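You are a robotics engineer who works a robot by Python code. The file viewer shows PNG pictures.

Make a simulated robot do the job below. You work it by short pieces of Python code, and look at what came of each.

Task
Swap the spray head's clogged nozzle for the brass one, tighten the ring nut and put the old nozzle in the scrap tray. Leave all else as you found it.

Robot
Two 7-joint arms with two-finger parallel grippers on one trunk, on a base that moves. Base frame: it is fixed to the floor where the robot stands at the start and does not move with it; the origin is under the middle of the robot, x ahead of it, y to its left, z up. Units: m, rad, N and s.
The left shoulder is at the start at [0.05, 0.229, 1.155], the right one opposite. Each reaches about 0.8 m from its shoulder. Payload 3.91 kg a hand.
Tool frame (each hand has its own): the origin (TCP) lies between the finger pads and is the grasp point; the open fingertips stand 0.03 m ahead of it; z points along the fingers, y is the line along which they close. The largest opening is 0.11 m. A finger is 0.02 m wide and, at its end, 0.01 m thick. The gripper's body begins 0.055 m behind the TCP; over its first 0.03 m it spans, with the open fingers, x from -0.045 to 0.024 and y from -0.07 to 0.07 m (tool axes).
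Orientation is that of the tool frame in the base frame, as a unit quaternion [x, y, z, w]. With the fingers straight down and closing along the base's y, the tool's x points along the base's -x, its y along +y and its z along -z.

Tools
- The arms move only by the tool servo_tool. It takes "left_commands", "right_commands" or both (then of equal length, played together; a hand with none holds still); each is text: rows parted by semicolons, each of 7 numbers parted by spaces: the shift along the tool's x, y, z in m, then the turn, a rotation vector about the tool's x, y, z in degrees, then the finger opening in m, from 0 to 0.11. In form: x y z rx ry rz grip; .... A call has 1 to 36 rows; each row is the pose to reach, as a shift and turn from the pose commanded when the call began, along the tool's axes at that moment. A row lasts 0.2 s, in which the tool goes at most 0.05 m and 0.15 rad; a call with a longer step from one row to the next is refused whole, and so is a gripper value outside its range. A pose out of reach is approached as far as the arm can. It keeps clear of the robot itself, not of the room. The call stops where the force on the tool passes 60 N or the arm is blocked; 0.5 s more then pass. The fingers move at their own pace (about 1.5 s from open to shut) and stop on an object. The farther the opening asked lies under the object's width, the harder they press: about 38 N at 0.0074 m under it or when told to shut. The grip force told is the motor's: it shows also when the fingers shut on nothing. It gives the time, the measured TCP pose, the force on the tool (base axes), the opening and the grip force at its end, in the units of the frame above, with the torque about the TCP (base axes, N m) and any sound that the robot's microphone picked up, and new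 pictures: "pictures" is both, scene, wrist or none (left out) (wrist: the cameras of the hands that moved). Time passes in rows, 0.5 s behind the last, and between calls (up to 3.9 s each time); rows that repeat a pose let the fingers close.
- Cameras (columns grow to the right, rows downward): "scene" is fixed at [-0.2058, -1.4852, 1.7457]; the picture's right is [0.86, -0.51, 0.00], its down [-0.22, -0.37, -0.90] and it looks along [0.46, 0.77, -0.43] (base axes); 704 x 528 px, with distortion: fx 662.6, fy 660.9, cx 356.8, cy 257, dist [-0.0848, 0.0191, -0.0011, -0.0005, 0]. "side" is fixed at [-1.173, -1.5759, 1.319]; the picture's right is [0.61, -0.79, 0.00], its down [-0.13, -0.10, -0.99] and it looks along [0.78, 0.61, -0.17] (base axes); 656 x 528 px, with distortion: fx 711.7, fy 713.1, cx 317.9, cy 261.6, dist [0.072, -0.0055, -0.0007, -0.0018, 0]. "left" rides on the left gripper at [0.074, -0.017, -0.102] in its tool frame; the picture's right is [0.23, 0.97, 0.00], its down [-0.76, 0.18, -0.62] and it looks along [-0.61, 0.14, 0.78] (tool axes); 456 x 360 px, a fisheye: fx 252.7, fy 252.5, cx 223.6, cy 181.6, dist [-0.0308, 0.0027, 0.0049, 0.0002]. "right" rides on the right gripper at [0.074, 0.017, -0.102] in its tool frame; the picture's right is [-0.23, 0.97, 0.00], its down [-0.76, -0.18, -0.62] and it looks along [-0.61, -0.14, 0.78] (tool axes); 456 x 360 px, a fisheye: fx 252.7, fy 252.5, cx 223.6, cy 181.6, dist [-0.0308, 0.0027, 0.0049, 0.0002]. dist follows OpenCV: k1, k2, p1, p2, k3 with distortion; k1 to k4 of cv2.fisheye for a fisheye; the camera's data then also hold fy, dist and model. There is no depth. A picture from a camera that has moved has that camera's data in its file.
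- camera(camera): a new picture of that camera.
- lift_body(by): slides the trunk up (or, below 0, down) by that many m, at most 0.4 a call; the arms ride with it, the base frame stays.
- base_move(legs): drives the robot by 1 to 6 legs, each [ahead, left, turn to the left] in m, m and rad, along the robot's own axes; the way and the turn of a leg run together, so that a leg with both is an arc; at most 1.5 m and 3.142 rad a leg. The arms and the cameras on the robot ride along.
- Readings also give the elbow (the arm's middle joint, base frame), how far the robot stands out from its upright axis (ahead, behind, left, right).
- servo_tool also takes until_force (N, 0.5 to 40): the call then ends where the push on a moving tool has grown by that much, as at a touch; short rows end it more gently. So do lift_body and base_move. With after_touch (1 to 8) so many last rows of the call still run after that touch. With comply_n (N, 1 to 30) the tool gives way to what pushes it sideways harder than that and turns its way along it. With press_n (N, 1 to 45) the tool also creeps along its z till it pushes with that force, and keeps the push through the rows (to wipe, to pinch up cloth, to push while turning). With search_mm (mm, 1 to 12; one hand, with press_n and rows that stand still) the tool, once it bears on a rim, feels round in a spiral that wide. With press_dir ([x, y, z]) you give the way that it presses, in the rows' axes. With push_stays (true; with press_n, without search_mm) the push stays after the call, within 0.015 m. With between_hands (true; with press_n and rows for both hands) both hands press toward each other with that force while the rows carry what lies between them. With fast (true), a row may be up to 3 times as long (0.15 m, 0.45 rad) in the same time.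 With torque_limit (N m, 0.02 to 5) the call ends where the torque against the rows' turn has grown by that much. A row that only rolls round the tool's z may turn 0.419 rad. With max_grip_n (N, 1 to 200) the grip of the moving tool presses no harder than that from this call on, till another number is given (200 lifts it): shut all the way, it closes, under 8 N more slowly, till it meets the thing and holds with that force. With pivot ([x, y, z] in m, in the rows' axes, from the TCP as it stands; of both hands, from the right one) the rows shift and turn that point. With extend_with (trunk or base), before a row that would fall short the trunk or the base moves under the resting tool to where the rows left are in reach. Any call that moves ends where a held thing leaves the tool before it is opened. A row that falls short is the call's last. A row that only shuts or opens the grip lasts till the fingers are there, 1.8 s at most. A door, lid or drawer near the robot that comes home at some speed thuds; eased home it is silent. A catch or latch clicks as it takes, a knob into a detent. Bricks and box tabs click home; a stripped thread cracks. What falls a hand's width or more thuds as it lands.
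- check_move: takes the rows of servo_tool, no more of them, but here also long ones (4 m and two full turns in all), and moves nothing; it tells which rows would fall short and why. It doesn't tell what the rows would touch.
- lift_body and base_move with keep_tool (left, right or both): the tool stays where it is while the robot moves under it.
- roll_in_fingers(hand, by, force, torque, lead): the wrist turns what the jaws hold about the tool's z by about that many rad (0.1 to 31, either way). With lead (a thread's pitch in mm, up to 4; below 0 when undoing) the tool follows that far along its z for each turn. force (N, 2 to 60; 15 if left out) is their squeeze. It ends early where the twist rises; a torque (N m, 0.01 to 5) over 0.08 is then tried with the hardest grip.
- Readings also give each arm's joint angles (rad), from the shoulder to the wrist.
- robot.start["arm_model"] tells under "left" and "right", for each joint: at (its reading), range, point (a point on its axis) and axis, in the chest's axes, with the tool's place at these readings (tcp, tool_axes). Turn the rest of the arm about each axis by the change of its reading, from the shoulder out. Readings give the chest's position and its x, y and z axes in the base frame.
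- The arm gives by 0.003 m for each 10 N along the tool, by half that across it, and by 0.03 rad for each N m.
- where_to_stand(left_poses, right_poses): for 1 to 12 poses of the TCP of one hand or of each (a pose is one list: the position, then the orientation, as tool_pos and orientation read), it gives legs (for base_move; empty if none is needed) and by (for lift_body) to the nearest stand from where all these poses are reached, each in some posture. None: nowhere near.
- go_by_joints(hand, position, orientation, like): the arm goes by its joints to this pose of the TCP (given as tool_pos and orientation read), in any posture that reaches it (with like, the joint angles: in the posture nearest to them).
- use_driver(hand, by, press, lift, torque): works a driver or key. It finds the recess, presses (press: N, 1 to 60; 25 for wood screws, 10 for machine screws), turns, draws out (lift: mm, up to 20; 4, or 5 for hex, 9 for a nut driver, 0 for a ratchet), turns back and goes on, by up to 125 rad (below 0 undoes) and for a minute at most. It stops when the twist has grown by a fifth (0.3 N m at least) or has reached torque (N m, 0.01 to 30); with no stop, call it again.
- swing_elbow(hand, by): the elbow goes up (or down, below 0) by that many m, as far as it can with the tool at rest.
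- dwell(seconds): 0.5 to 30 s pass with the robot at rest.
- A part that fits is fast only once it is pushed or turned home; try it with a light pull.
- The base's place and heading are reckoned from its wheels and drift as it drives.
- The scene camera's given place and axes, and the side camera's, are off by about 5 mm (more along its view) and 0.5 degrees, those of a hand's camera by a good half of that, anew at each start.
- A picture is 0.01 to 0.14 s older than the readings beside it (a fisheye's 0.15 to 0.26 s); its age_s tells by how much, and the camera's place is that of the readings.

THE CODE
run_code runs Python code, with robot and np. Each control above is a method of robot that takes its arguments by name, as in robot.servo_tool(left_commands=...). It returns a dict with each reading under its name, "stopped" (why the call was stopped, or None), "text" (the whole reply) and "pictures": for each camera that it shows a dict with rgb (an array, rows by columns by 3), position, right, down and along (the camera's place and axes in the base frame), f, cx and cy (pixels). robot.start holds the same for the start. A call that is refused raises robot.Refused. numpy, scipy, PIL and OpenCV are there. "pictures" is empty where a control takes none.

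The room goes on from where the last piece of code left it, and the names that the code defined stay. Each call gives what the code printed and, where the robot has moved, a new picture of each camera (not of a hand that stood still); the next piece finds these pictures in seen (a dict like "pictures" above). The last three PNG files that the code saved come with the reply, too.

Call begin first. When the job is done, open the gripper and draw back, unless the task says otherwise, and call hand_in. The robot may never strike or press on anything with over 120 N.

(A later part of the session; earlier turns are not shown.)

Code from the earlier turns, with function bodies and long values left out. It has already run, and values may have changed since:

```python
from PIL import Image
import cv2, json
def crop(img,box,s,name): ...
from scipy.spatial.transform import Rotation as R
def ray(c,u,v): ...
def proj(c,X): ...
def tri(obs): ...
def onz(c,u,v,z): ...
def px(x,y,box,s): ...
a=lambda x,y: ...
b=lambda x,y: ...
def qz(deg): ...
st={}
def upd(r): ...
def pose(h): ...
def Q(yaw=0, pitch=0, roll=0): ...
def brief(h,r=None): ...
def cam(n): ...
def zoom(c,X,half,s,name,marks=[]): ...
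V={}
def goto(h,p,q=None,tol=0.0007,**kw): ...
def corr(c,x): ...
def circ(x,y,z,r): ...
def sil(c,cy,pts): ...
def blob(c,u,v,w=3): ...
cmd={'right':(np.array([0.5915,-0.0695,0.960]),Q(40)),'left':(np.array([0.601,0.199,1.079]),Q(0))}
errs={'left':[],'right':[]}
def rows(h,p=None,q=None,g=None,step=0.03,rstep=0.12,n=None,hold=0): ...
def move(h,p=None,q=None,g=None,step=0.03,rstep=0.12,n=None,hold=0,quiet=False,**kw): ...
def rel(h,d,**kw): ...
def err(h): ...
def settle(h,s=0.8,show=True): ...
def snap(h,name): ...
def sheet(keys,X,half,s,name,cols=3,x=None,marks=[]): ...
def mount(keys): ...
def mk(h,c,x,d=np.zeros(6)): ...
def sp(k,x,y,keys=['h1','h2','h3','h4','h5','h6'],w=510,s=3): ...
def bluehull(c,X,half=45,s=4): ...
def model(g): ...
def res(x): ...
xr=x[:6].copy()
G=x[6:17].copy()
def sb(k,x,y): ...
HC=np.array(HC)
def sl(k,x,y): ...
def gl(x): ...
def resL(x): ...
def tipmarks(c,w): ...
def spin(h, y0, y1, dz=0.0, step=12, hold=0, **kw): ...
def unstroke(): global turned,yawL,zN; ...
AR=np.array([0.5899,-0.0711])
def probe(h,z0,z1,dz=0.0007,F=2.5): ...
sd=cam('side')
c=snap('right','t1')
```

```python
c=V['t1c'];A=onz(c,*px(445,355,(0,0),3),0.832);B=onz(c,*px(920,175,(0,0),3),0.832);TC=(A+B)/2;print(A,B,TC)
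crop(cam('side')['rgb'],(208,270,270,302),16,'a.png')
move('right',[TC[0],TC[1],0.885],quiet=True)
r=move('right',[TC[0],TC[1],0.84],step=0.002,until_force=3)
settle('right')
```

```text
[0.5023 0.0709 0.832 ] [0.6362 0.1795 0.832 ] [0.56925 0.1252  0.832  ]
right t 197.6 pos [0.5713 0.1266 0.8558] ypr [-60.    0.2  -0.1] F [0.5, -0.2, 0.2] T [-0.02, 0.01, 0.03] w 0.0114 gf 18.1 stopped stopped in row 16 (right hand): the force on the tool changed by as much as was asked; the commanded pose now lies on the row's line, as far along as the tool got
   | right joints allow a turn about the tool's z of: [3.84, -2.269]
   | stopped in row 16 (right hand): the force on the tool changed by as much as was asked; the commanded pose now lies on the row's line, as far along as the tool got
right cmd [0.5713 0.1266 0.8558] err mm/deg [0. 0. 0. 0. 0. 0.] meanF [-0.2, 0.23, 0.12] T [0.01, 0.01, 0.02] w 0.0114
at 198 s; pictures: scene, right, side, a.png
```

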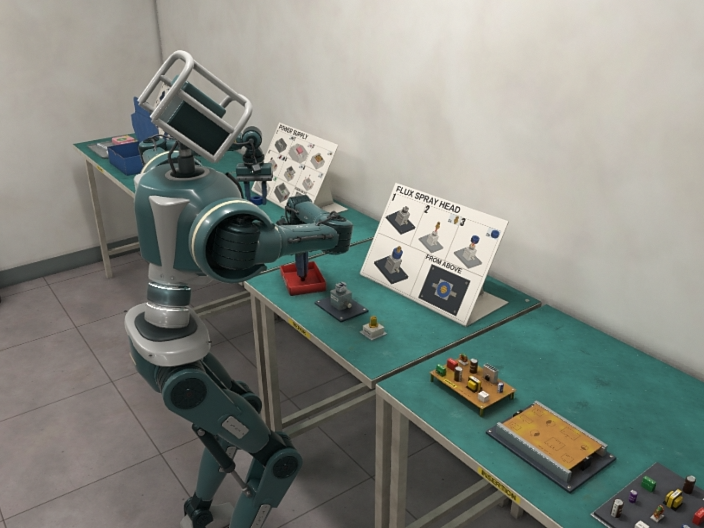

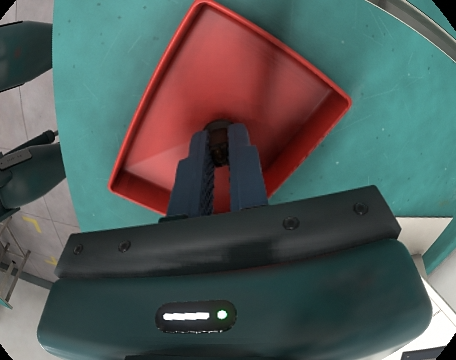

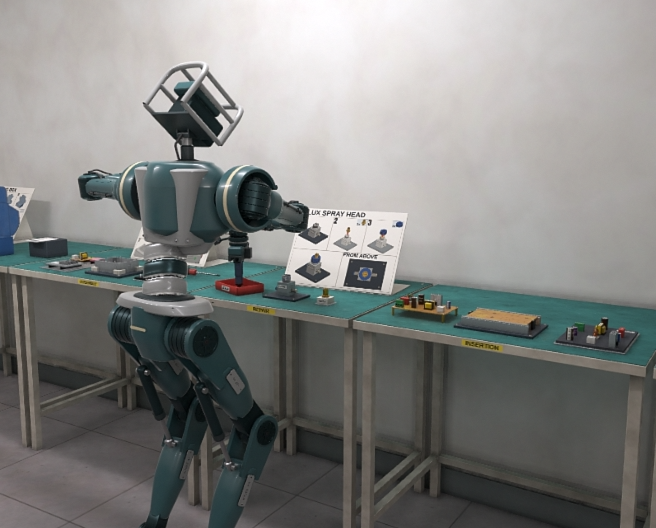

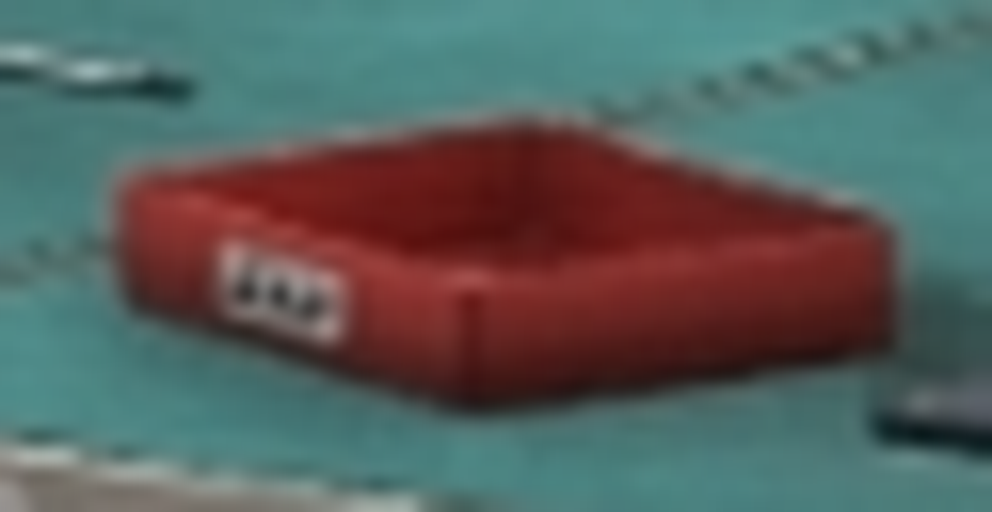

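```python
print('mean err so far',np.mean(errs['right'][:-1],0).round(2),np.std(errs['right'][:-1],0).round(2))
E0=np.mean(errs['right'][:-1],0)
cmd['right']=(np.array([TC[0],TC[1],0.8562]),Q(-60)); errs['right']=[]
move('right',g=0.045,hold=3)
move('right',[TC[0],TC[1],0.94],step=0.015)
c=snap('right','t2'); zoom(mk('right',c,xr),[TC[0],TC[1],0.82],90,5,'a.png')
move('right',[0.52,0.10,0.93],Q(-15,-20),g=0.08,quiet=True)
c=snap('right','t3'); Image.fromarray(c['rgb']).crop((100,0,360,200)).rotate(180).resize((1040,800),Image.BICUBIC).save('b.png')
move('right',[0.56,0.05,0.96],Q(0),quiet=True)
move('right',[AR[0]+0.015,AR[1],0.925],Q(0),quiet=True)
c=snap('right','s1'); zoom(mk('right',c,xr),[*AR,0.875],40,12,'c.png',[model(G)])
```

```text
mean err so far [ 0.96  0.19 -0.52  0.2  -0.07 -0.05] [0.8  0.98 0.92 0.14 0.14 0.13]
right t 199.8 pos [0.5709 0.1263 0.8558] ypr [-60.    0.2  -0.1] F [-0.3, 0.5, 0.4] T [0.01, 0.0, 0.02] w 0.0456 gf 0.1 stopped None
   | right joints allow a turn about the tool's z of: [3.84, -2.269]
right t 201.4 pos [0.5692 0.1248 0.9409] ypr [-60.    0.2   0. ] F [1.0, 0.9, 0.5] T [-0.01, 0.02, 0.03] w 0.0456 gf 0.0 stopped None
   | right joints allow a turn about the tool's z of: [3.665, -2.269]
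right cmd [0.5692 0.1252 0.94  ] err mm/deg [ 0.25 -0.1   0.9   0.11  0.2  -0.  ] meanF [0.11, -0.1, -0.15] T [0.0, 0.02, 0.04] w 0.0456
a.png box (130, 4, 310, 184) s 5
right cmd [0.52 0.1  0.93] err mm/deg [ 1.2   1.    0.5   0.3  -0.26 -0.11] meanF [-0.19, -0.06, 0.04] T [-0.02, -0.02, 0.03] w 0.0803
right cmd [ 0.6049 -0.0711  0.925 ] err mm/deg [-2.3   0.6  -0.8   0.34 -0.11 -0.11] meanF [0.12, -0.02, -0.04] T [0.02, 0.01, 0.0] w 0.0803
c.png box (175, 67, 255, 147) s 12
at 208 s; pictures: scene, right, side, a.png, b.png, c.png
```

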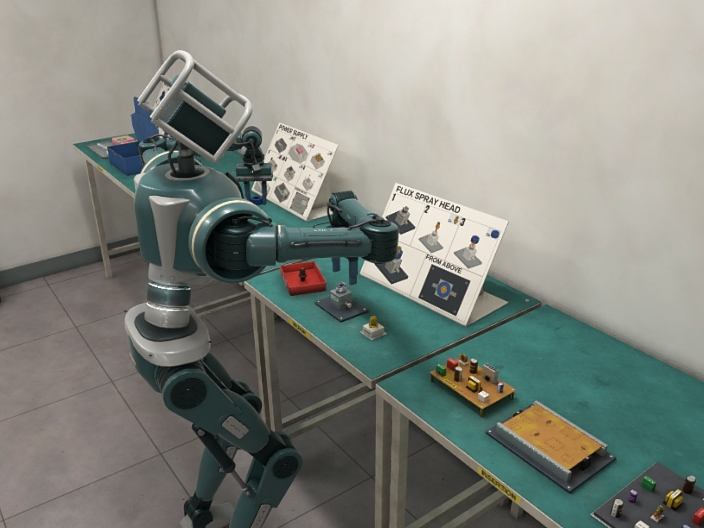

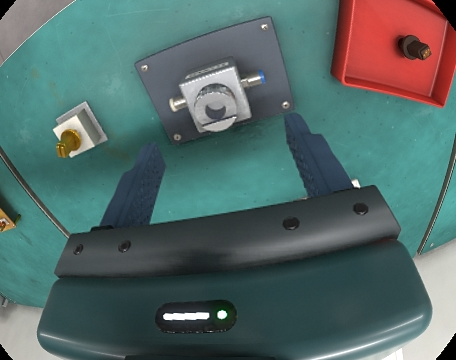

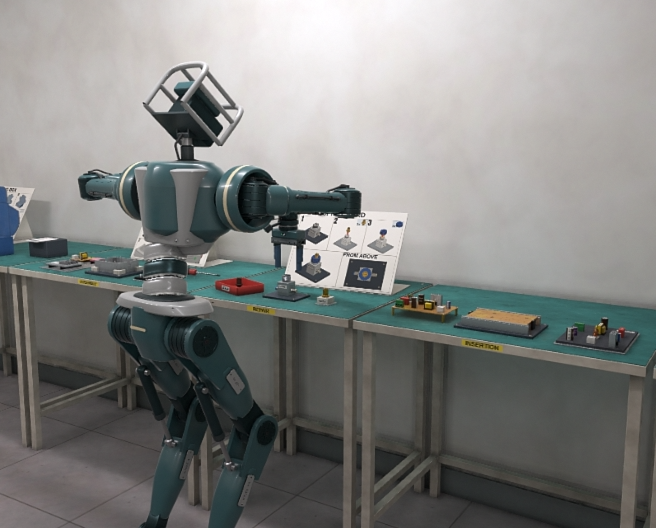

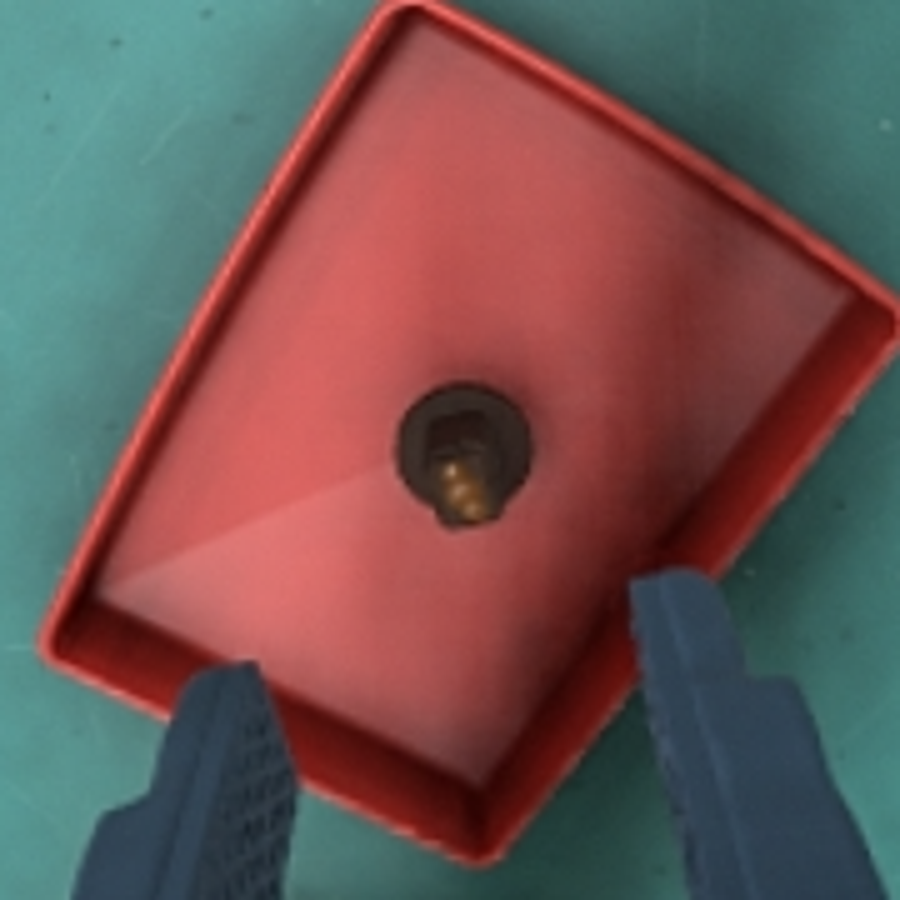

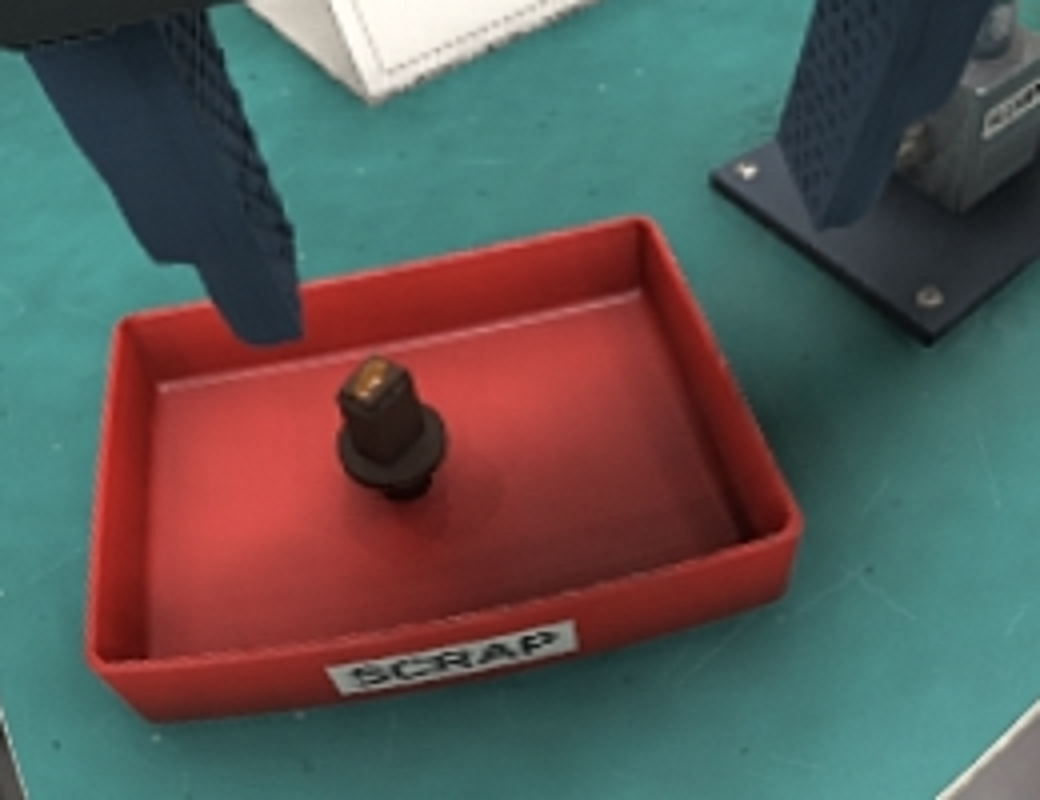

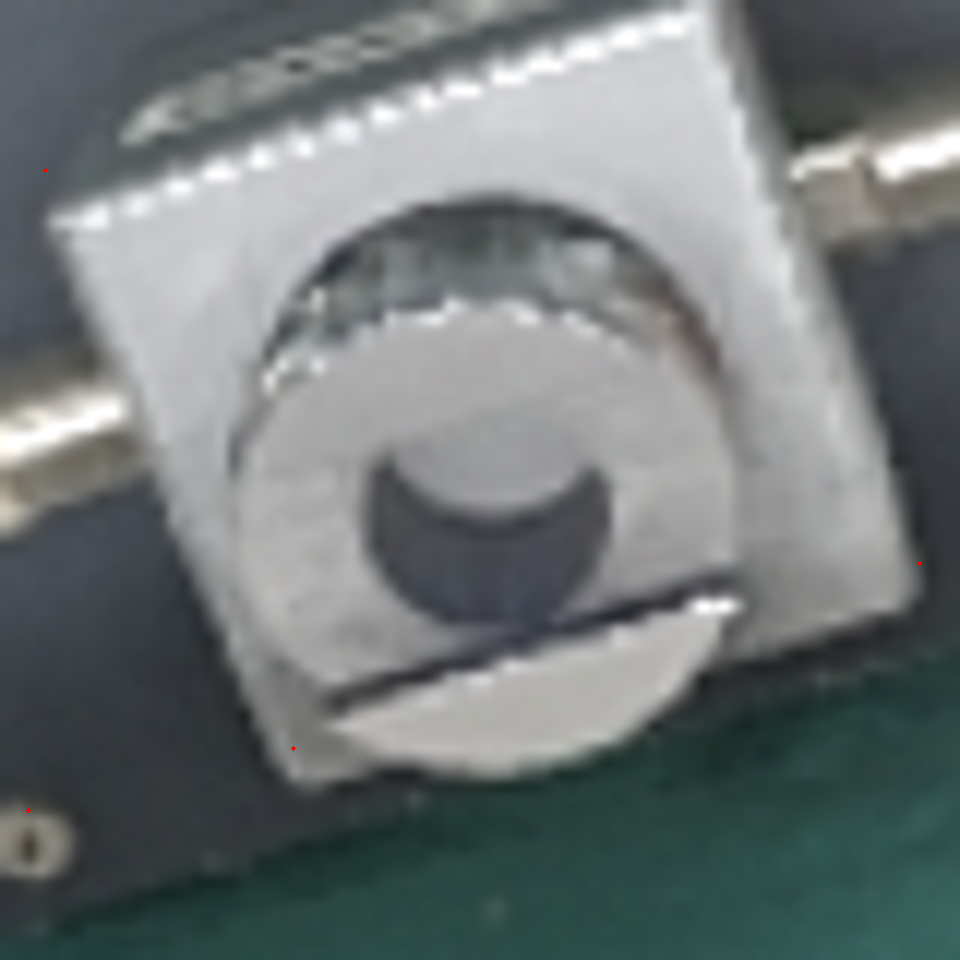

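```python
BN=np.array([0.5942,-0.2308])
move('right',[0.60,-0.12,0.94],Q(-10),quiet=True)
move('right',[*BN,0.92],Q(-23),quiet=True)
move('right',[*BN,0.89],Q(-23),g=0.022,hold=3,quiet=True)
c=snap('right','p1'); V['p1c']=mk('right',c,xr)
def nozmarks(x,y,zf,yaw):
    Rz=R.from_euler('z',yaw,degrees=True)
    return [circ(x,y,zf,0.0126)[::3],Rz.apply([[t,0,0] for t in np.linspace(-0.006,0.006,5)])+[x,y,zf+0.023]]
zoom(V['p1c'],[*BN,0.84],45,11,'a.png',nozmarks(*BN,0.8276,-23)+[HC])
```

```text
right cmd [ 0.5942 -0.2308  0.89  ] err mm/deg [ 2.7   0.1  -1.    0.31 -0.18 -0.18] meanF [0.12, 0.02, 0.22] T [0.0, 0.02, 0.0] w 0.0256
a.png box (175, 81, 265, 171) s 11
at 213 s; pictures: scene, right, side, a.png
```

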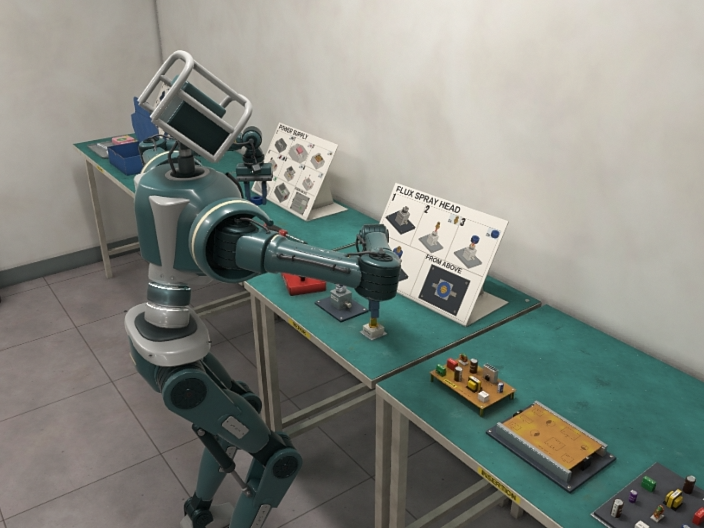

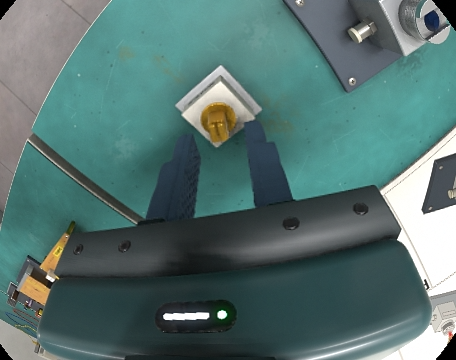

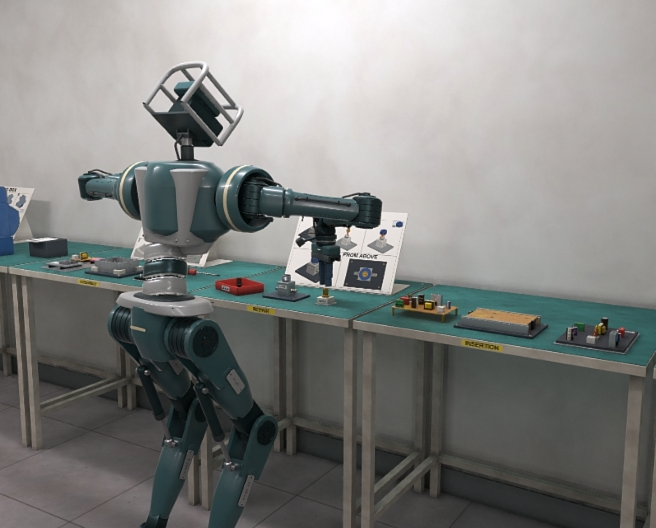

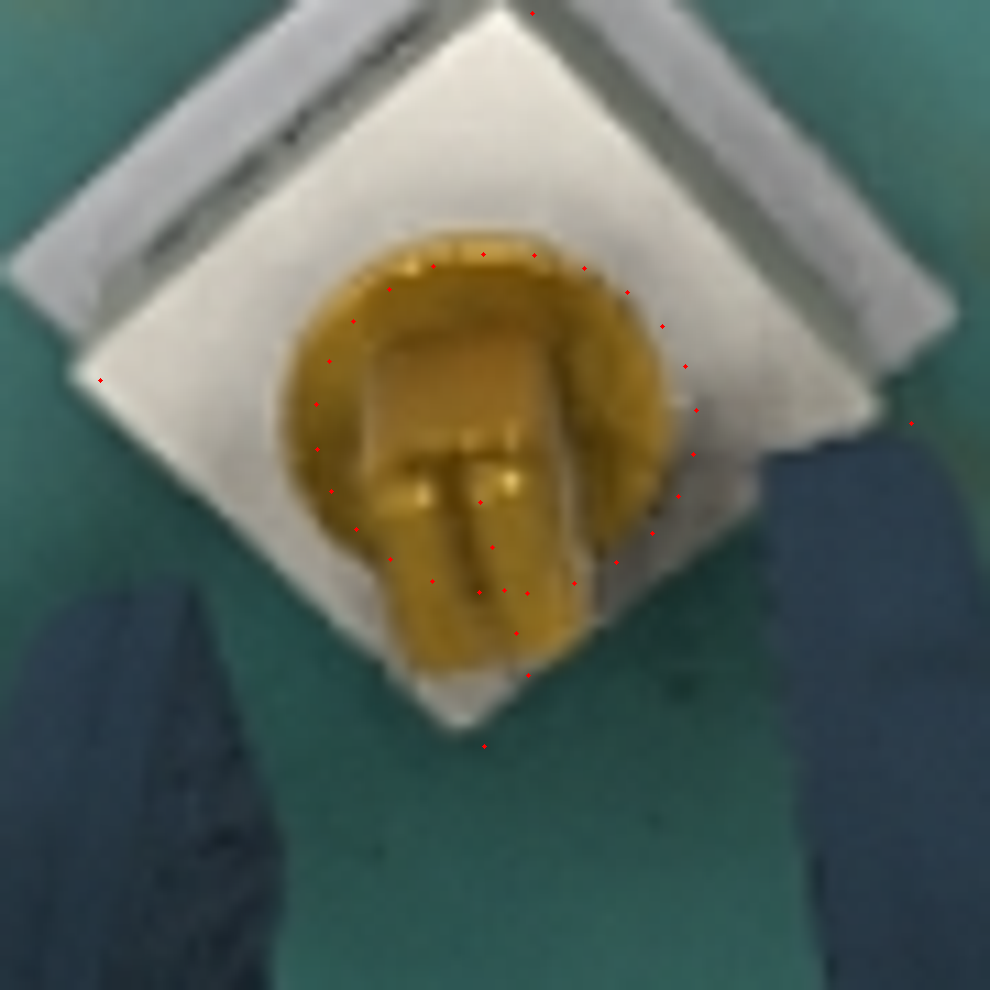

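```python
c=V['p1c'];bx=(175,81)
d=np.mean([onz(c,*px(*p,bx,11),0.822)-h for p,h in zip([(70,375),(500,3),(884,410),(458,733)],HC)],0);print(d)
BN2=BN+d[:2]
move('right',[*BN2,0.885],g=0.019,hold=4,quiet=True)
move('right',[*BN2,0.866],step=0.004,until_force=3,quiet=True)
c=snap('right','p2'); V['p2c']=mk('right',c,xr)
zoom(V['p2c'],[*BN2,0.84],45,11,'a.png',nozmarks(*BN2,0.8276,-23)+[HC+[*d[:2],0]])
```

```text
[-1.850e-03 -1.175e-03  2.500e-05]
right cmd [ 0.5923 -0.232   0.866 ] err mm/deg [ 1.25  0.47 -1.    0.31 -0.18 -0.18] meanF [-0.17, -0.05, 0.02] T [-0.02, -0.01, 0.02] w 0.0197
a.png box (175, 99, 265, 189) s 11
at 216 s; pictures: scene, right, side, a.png
```

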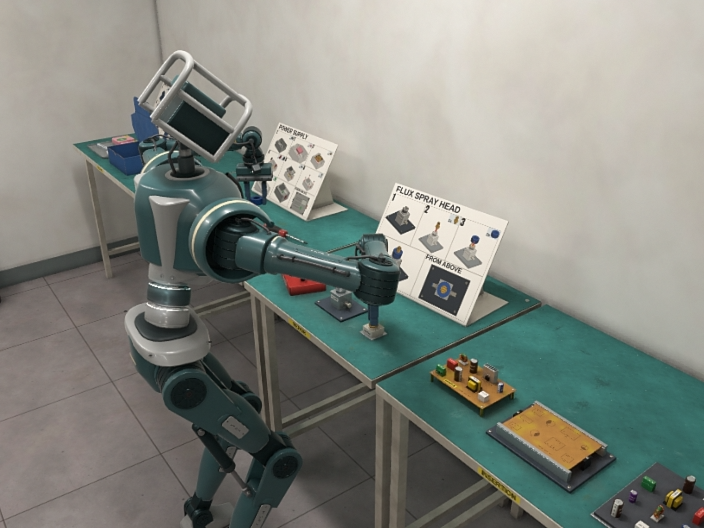

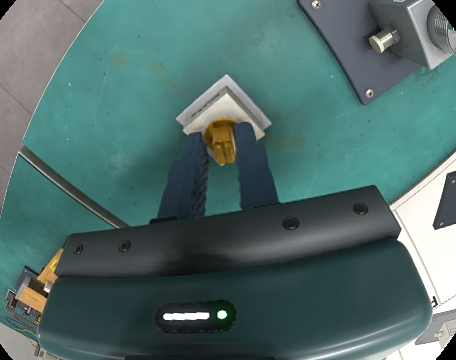

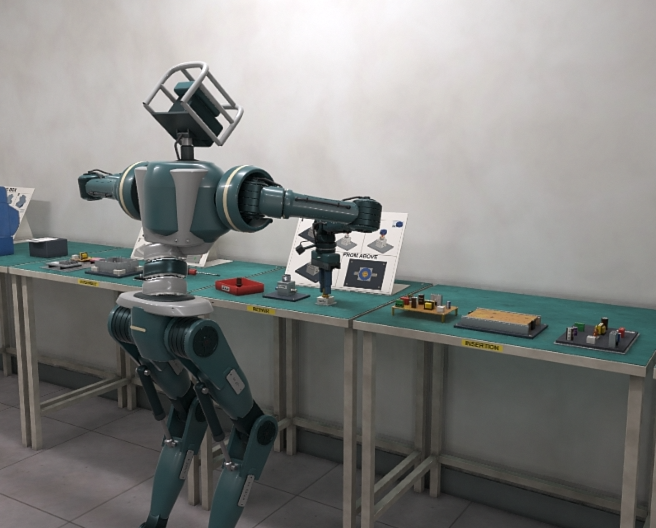

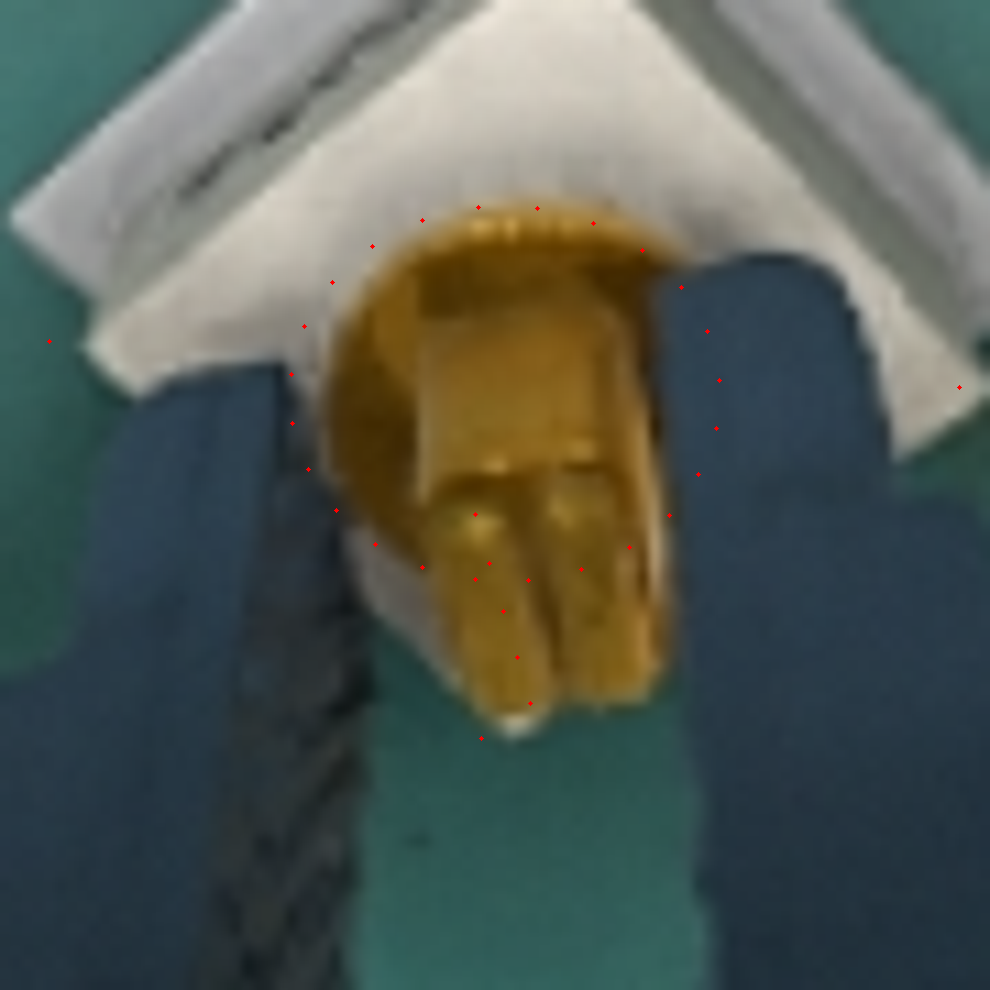

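```python
ty=Q(-23).apply([0,1,0])[:2];tx=Q(-23).apply([1,0,0])[:2]
BN3=BN2+ty*0.0014+tx*(-0.0003)
move('right',[*BN3,0.864],hold=2,quiet=True)
zt_new=probe('right',0.864,0.85,dz=0.001,F=1.8)
move('right',[*BN3,zt_new+0.0032],hold=2,quiet=True)
c=snap('right','p3'); V['p3c']=mk('right',c,xr)
zoom(V['p3c'],[*BN3,0.84],45,11,'a.png',nozmarks(*BN3,0.8276,-23))
```

```text
(0.863, 0.8623, [0.13, 0.01, 0.06])
(0.862, 0.8611, [0.01, 0.17, -0.09])
(0.861, 0.8611, [0.19, 0.03, 0.22])
(0.86, 0.8596, [0.28, 0.42, -0.16])
(0.859, 0.859, [0.03, -0.08, 0.25])
(0.858, 0.8589, [0.04, -0.05, 2.31])
right cmd [ 0.5932 -0.2308  0.8612] err mm/deg [ 0.43  0.4  -0.4   0.31 -0.18 -0.18] meanF [0.13, 0.28, 0.13] T [0.01, 0.02, 0.0] w 0.0197
a.png box (175, 103, 265, 193) s 11
at 224 s; pictures: scene, right, side, a.png
```

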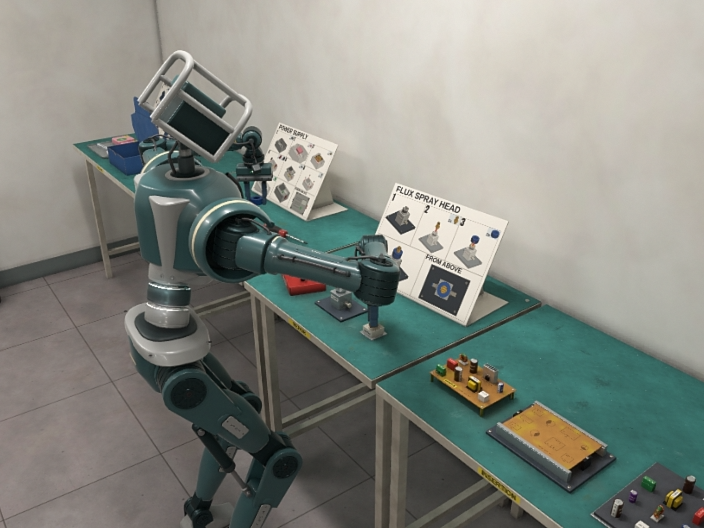

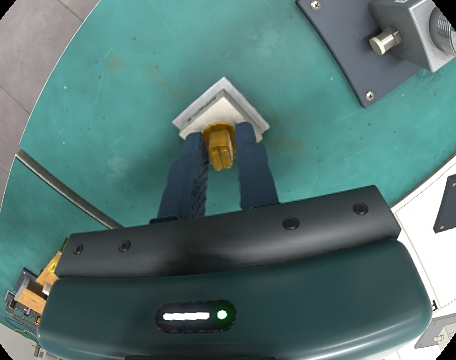

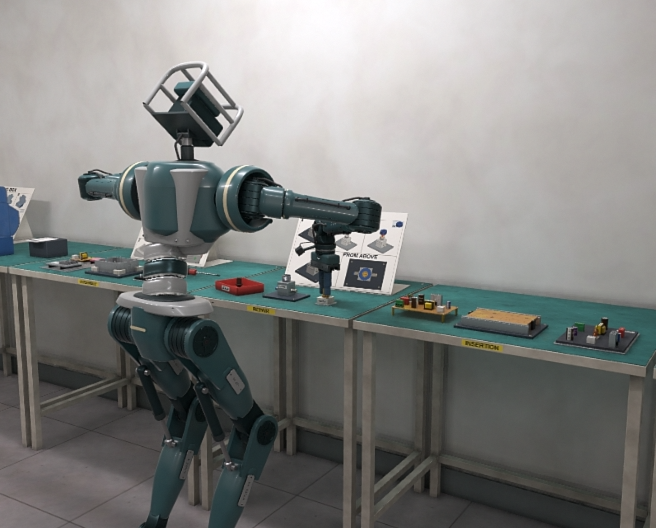

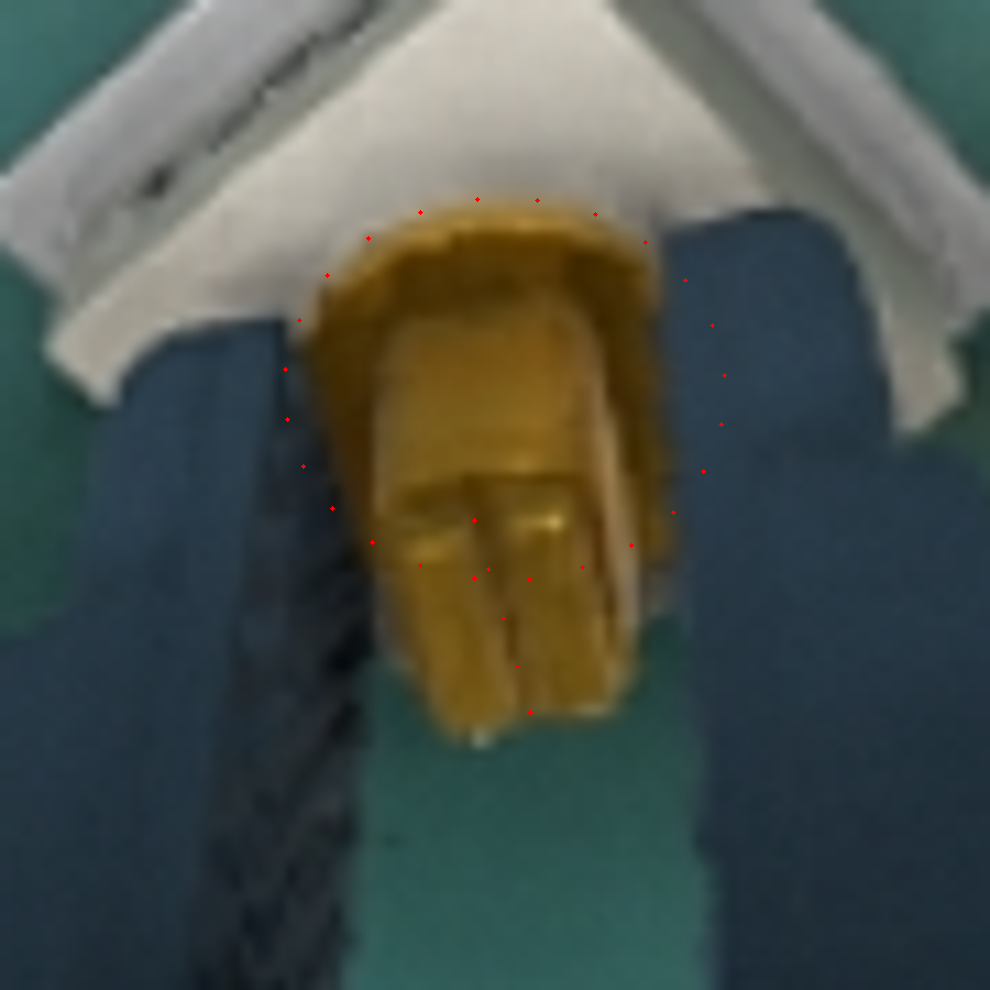

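```python
move('right',g=0.0,max_grip_n=20,hold=2); settle('right')
for dz in [0.003,0.007,0.015,0.02]:
    r=rel('right',[0,0,dz],step=0.003,until_force=8,hold=3,quiet=True); print(cmd['right'][0],st['right_tool_pos'],st.get('right_mean force'),st['right_gripper_width'])
    if r['stopped']: break
c=snap('right','p4')
box=(185,105,255,180)
o=Image.new('RGB',(1400,750))
for i,k in enumerate(['o4','p4']):
    cc=mk('right',V[k],xr);p,q=cc['cmd']
    im=np.array(Image.fromarray(V[k]['rgb']).crop(box).resize((700,750),Image.BICUBIC))
    im=(255*(im/255.)**0.7).astype(np.uint8)
    for u,v in proj(cc,p+q.apply(circ(0,0,0.032,0.0126)[::3])): cv2.circle(im,(int((u-box[0]+.5)*10),int((v-box[1]+.5)*10)),2,(255,0,0),-1)
    o.paste(Image.fromarray(im),(700*i,0))
o.save('a.png')
zoom(cam('side'),[0.594,-0.231,0.86],30,15,'b.png')
```

```text
right t 225.0 pos [ 0.5936 -0.2304  0.8608] ypr [-23.2  -0.    0.4] F [0.5, -0.7, -0.1] T [0.03, -0.02, -0.04] w 0.0113 gf 17.4 stopped None
   | right joints allow a turn about the tool's z of: [4.712, -1.396]
right cmd [ 0.5932 -0.2308  0.8612] err mm/deg [ 0.43  0.4  -0.4   0.31 -0.18 -0.18] meanF [-0.19, 0.19, -0.13] T [-0.02, -0.03, 0.0] w 0.0113
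[ 0.59317318 -0.23080351  0.8642    ] [0.5938, -0.23, 0.8645] [-0.13, -0.06, -0.76] 0.0113
[ 0.59317318 -0.23080351  0.8712    ] [0.5949, -0.2314, 0.8704] [-0.35, 0.09, -0.58] 0.0113
[ 0.59317318 -0.23080351  0.8862    ] [0.5939, -0.2305, 0.8858] [0.18, 0.19, -0.69] 0.0113
[ 0.59317318 -0.23080351  0.9062    ] [0.5947, -0.2318, 0.9074] [-0.04, -0.03, -0.57] 0.0113
right cmd [ 0.5932 -0.2308  0.9062] err mm/deg [ 1.53 -1.    1.2   0.31 -0.18 -0.18] meanF [-0.24, -0.07, -0.68] T [-0.01, 0.04, 0.0] w 0.0113
b.png box (295, 258, 355, 318) s 15
at 233 s; pictures: scene, right, side, a.png, b.png
```

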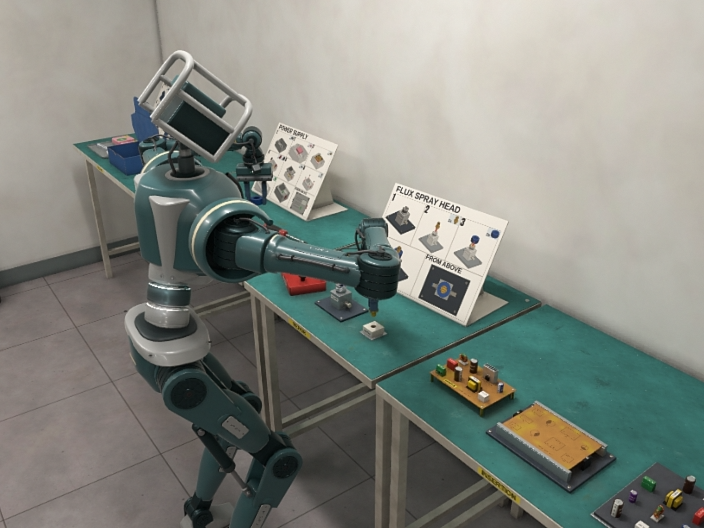

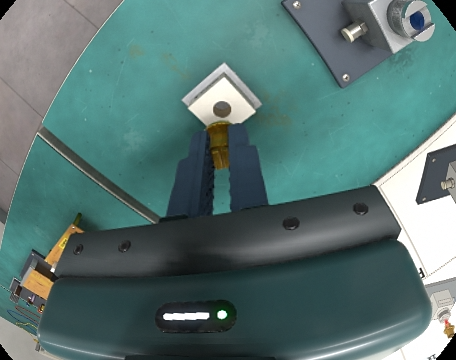

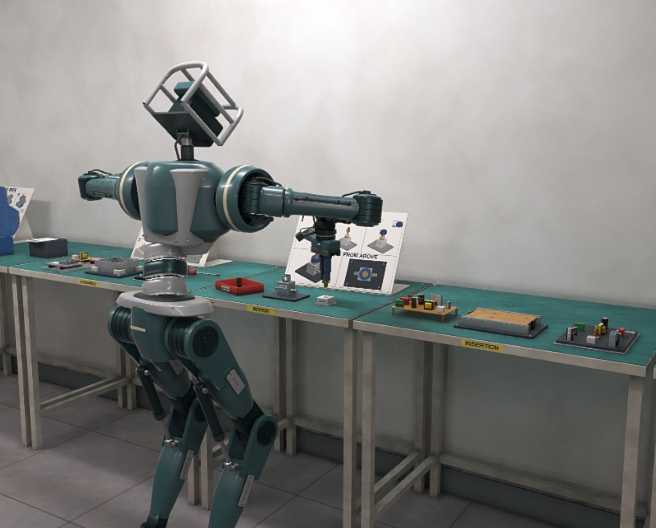

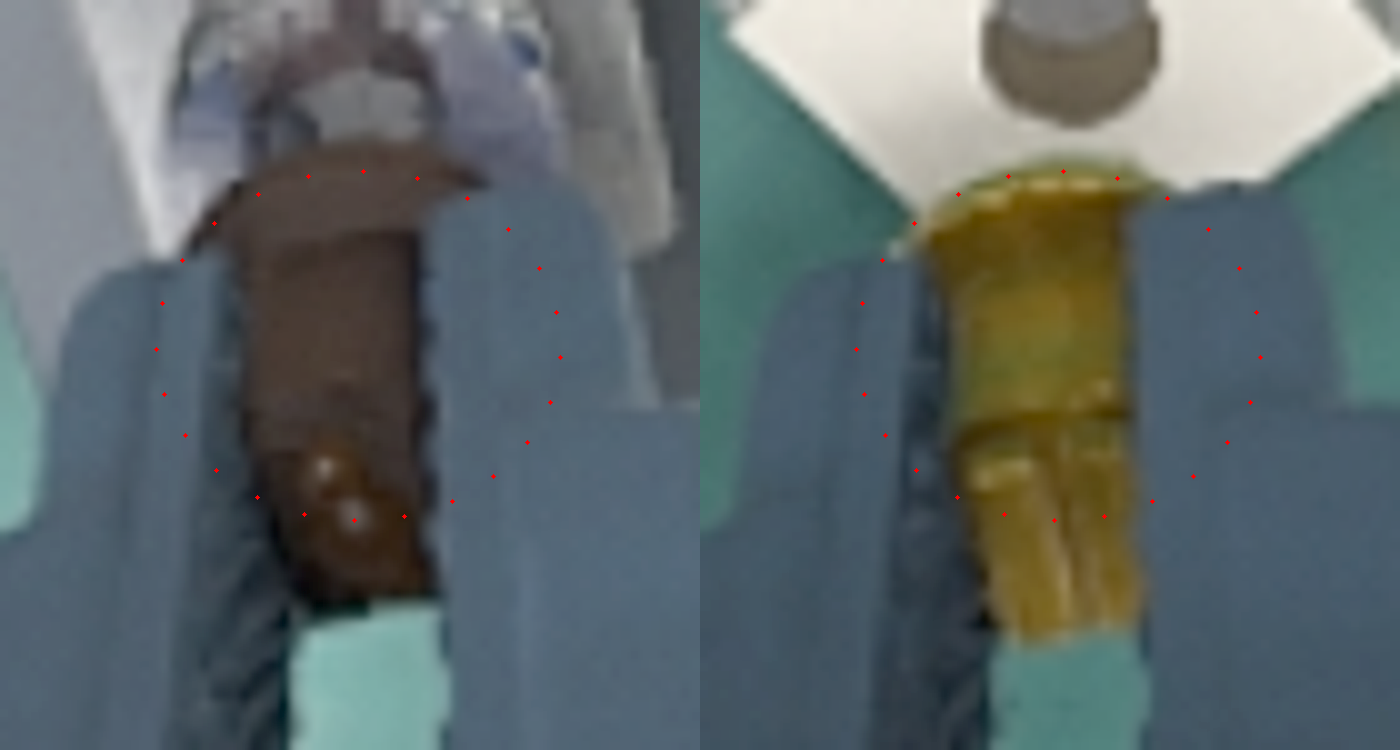

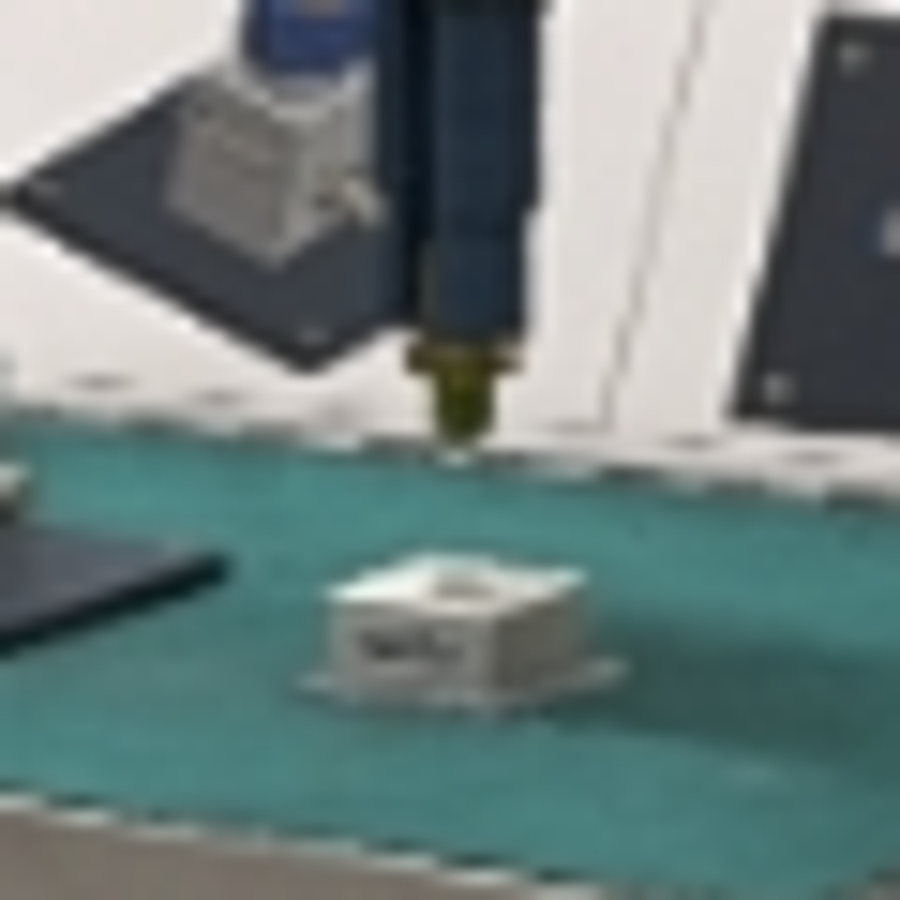

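```python
def screws(h,c,x,g,ids=(0,1,2,3)):
    cc=mk(h,c,x);X=model(g);out={}
    im=c['rgb'].astype(float)
    for i in ids:
        u,v=proj(cc,X[i])[0]
        for it in range(3):
            s=6;half=7;box=(int(round(u))-half,int(round(v))-half,int(round(u))+half+1,int(round(v))+half+1)
            w=np.array(Image.fromarray(c['rgb']).crop(box).resize((15*s,15*s),Image.BICUBIC)).astype(float)
            sc=w[...,0]-np.median(w[...,0]);yy,xx=np.mgrid[:15*s,:15*s]
            U=(xx+.5)/s-.5+box[0];Vv=(yy+.5)/s-.5+box[1]
            m=((sc>14)&(np.hypot(U-u,Vv-v)<6.5)).astype(np.uint8)
            if m.sum()<20: break
            n,lab,stt,_=cv2.connectedComponentsWithStats(m);k=1+np.argmax(stt[1:,4])
            hp=cv2.convexHull(np.c_[U[lab==k],Vv[lab==k]].astype(np.float32));M=cv2.moments(hp)
            u,v=M['m10']/M['m00'],M['m01']/M['m00']
        out[i]=(onz(cc,u,v,X[i,2])-X[i])[:2]*1000
    return out
for k in ['o1','o2','o3','o4']: 
    s=screws('right',V[k],xr,G,(0,1,2) if k in('o2','o3','o4') else (0,1,2,3));print(k,{i:v.round(1).tolist() for i,v in s.items()})
txs=Q(-85).apply([1,0,0])[:2]
AN=AR+txs*0.0011
move('right',[0.593,-0.2,0.955],Q(-40),quiet=True)
move('right',[*AN,0.955],Q(-85),quiet=True)
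move('right',[*AN,0.936],step=0.004,until_force=3,quiet=True,hold=1)
c=snap('right','i1')
s=screws('right',c,xr,G,(0,1,2));print({i:v.round(1).tolist() for i,v in s.items()})
o=Image.new('RGB',(1500,900))
for i,k in enumerate(['o4','i1']):
    cc=mk('right',V[k],xr);box=(145,10,295,190)
    im=np.array(Image.fromarray(V[k]['rgb']).crop(box).resize((750,900),Image.BICUBIC))
    for u,v in proj(cc,model(G)): cv2.circle(im,(int((u-box[0]+.5)*5),int((v-box[1]+.5)*5)),2,(255,0,0),-1)
    o.paste(Image.fromarray(im),(750*i,0))
o.save('a.png')
```

```text
o1 {0: [-1.1, -2.0], 1: [-1.4, -2.2], 2: [-1.6, -1.8], 3: [-7.1, -1.2]}
o2 {0: [-0.0, 0.0], 1: [0.5, -1.6], 2: [0.4, -1.0]}
o3 {0: [-0.0, 0.0], 1: [0.3, -0.4], 2: [-0.3, 0.1]}
o4 {0: [-0.0, 0.0], 1: [0.2, -0.9], 2: [-0.6, -0.4]}
right cmd [ 0.5898 -0.07    0.936 ] err mm/deg [-0.1   2.2   0.5   0.34 -0.47 -0.06] meanF [-0.29, -0.3, -0.49] T [-0.02, 0.04, 0.0] w 0.0113
{0: [-0.0, 0.0], 1: [0.4, -2.3], 2: [-0.4, -2.1]}
at 239 s; pictures: scene, right, side, a.png
```

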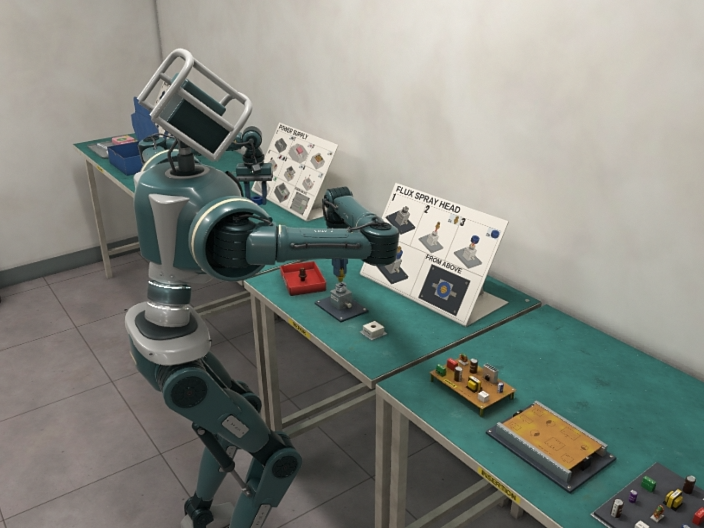

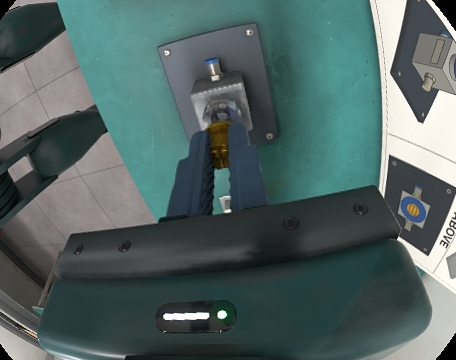

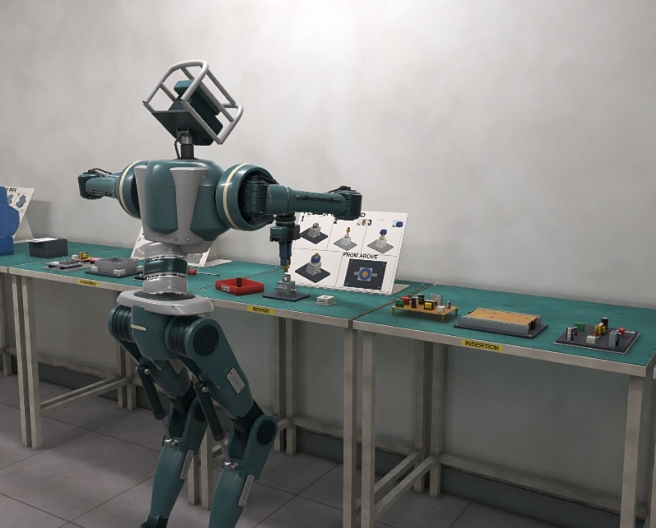

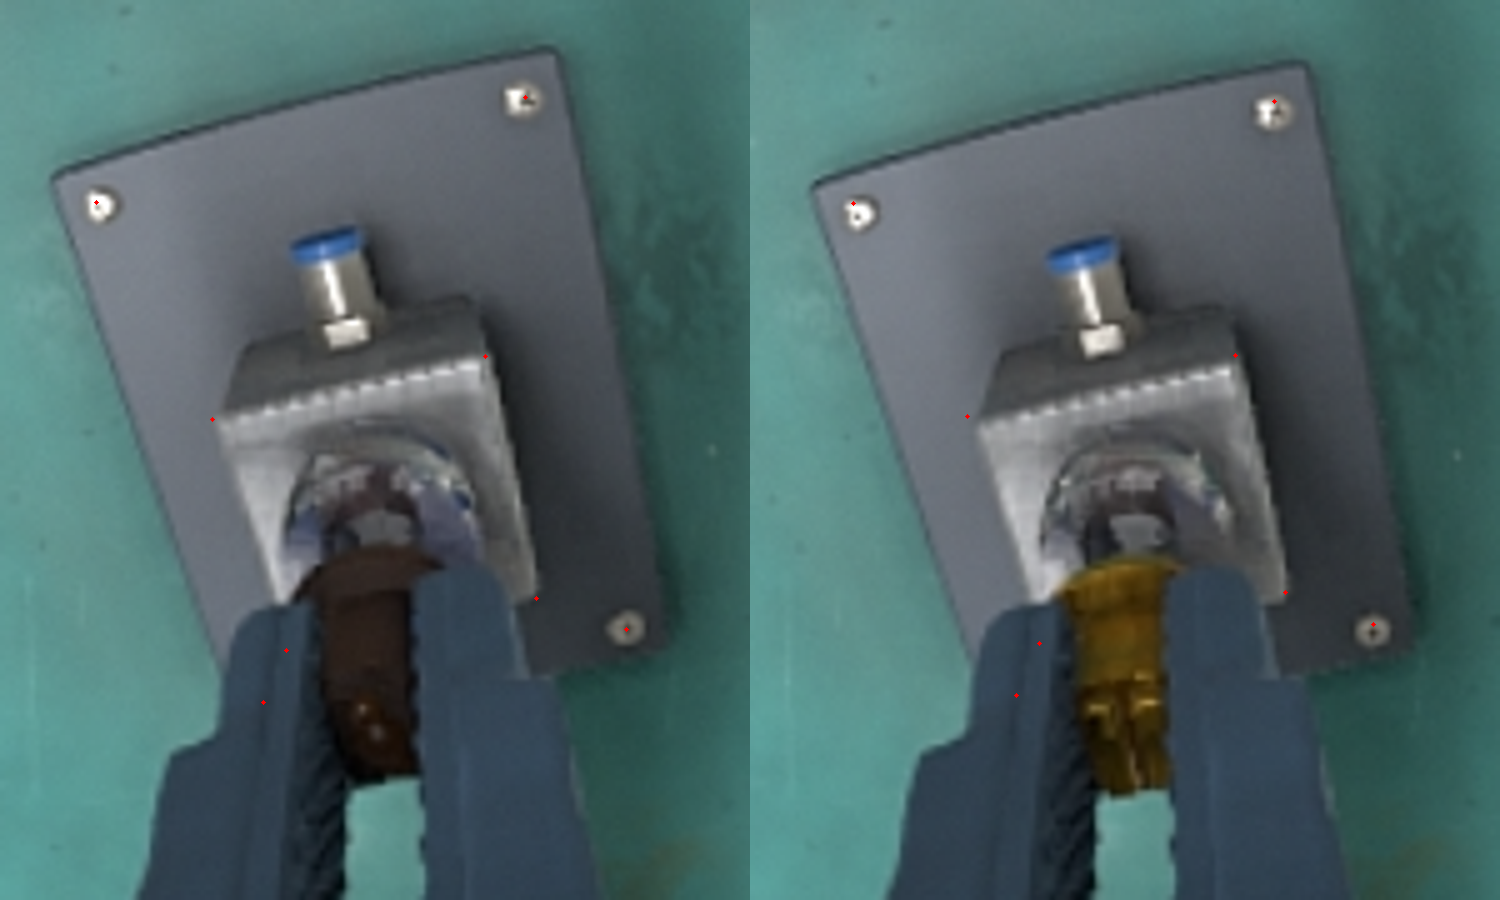

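```python
AN2=AN+[0,-0.0013]
move('right',[*AN2,0.930],n=3,until_force=3,quiet=True,hold=2)
c=snap('right','i2')
s=screws('right',c,xr,G,(1,2,3));print({i:v.round(1).tolist() for i,v in s.items()})
for k in ['o3','o4']: print(k,{i:v.round(1).tolist() for i,v in screws('right',V[k],xr,G,(1,2,3)).items()})
```

```text
right cmd [ 0.5898 -0.0713  0.93  ] err mm/deg [ 0.6   2.3   0.2   0.34 -0.47 -0.06] meanF [-0.17, 0.16, -0.66] T [0.02, -0.03, -0.04] w 0.0113
{1: [-0.1, -2.1], 2: [-0.9, -2.0], 3: [-0.4, -1.3]}
o3 {1: [0.3, -0.4], 2: [-0.3, 0.1], 3: [0.3, 0.4]}
o4 {1: [0.2, -0.9], 2: [-0.6, -0.4], 3: [-0.0, 0.4]}
at 241 s; pictures: scene, right, side
```

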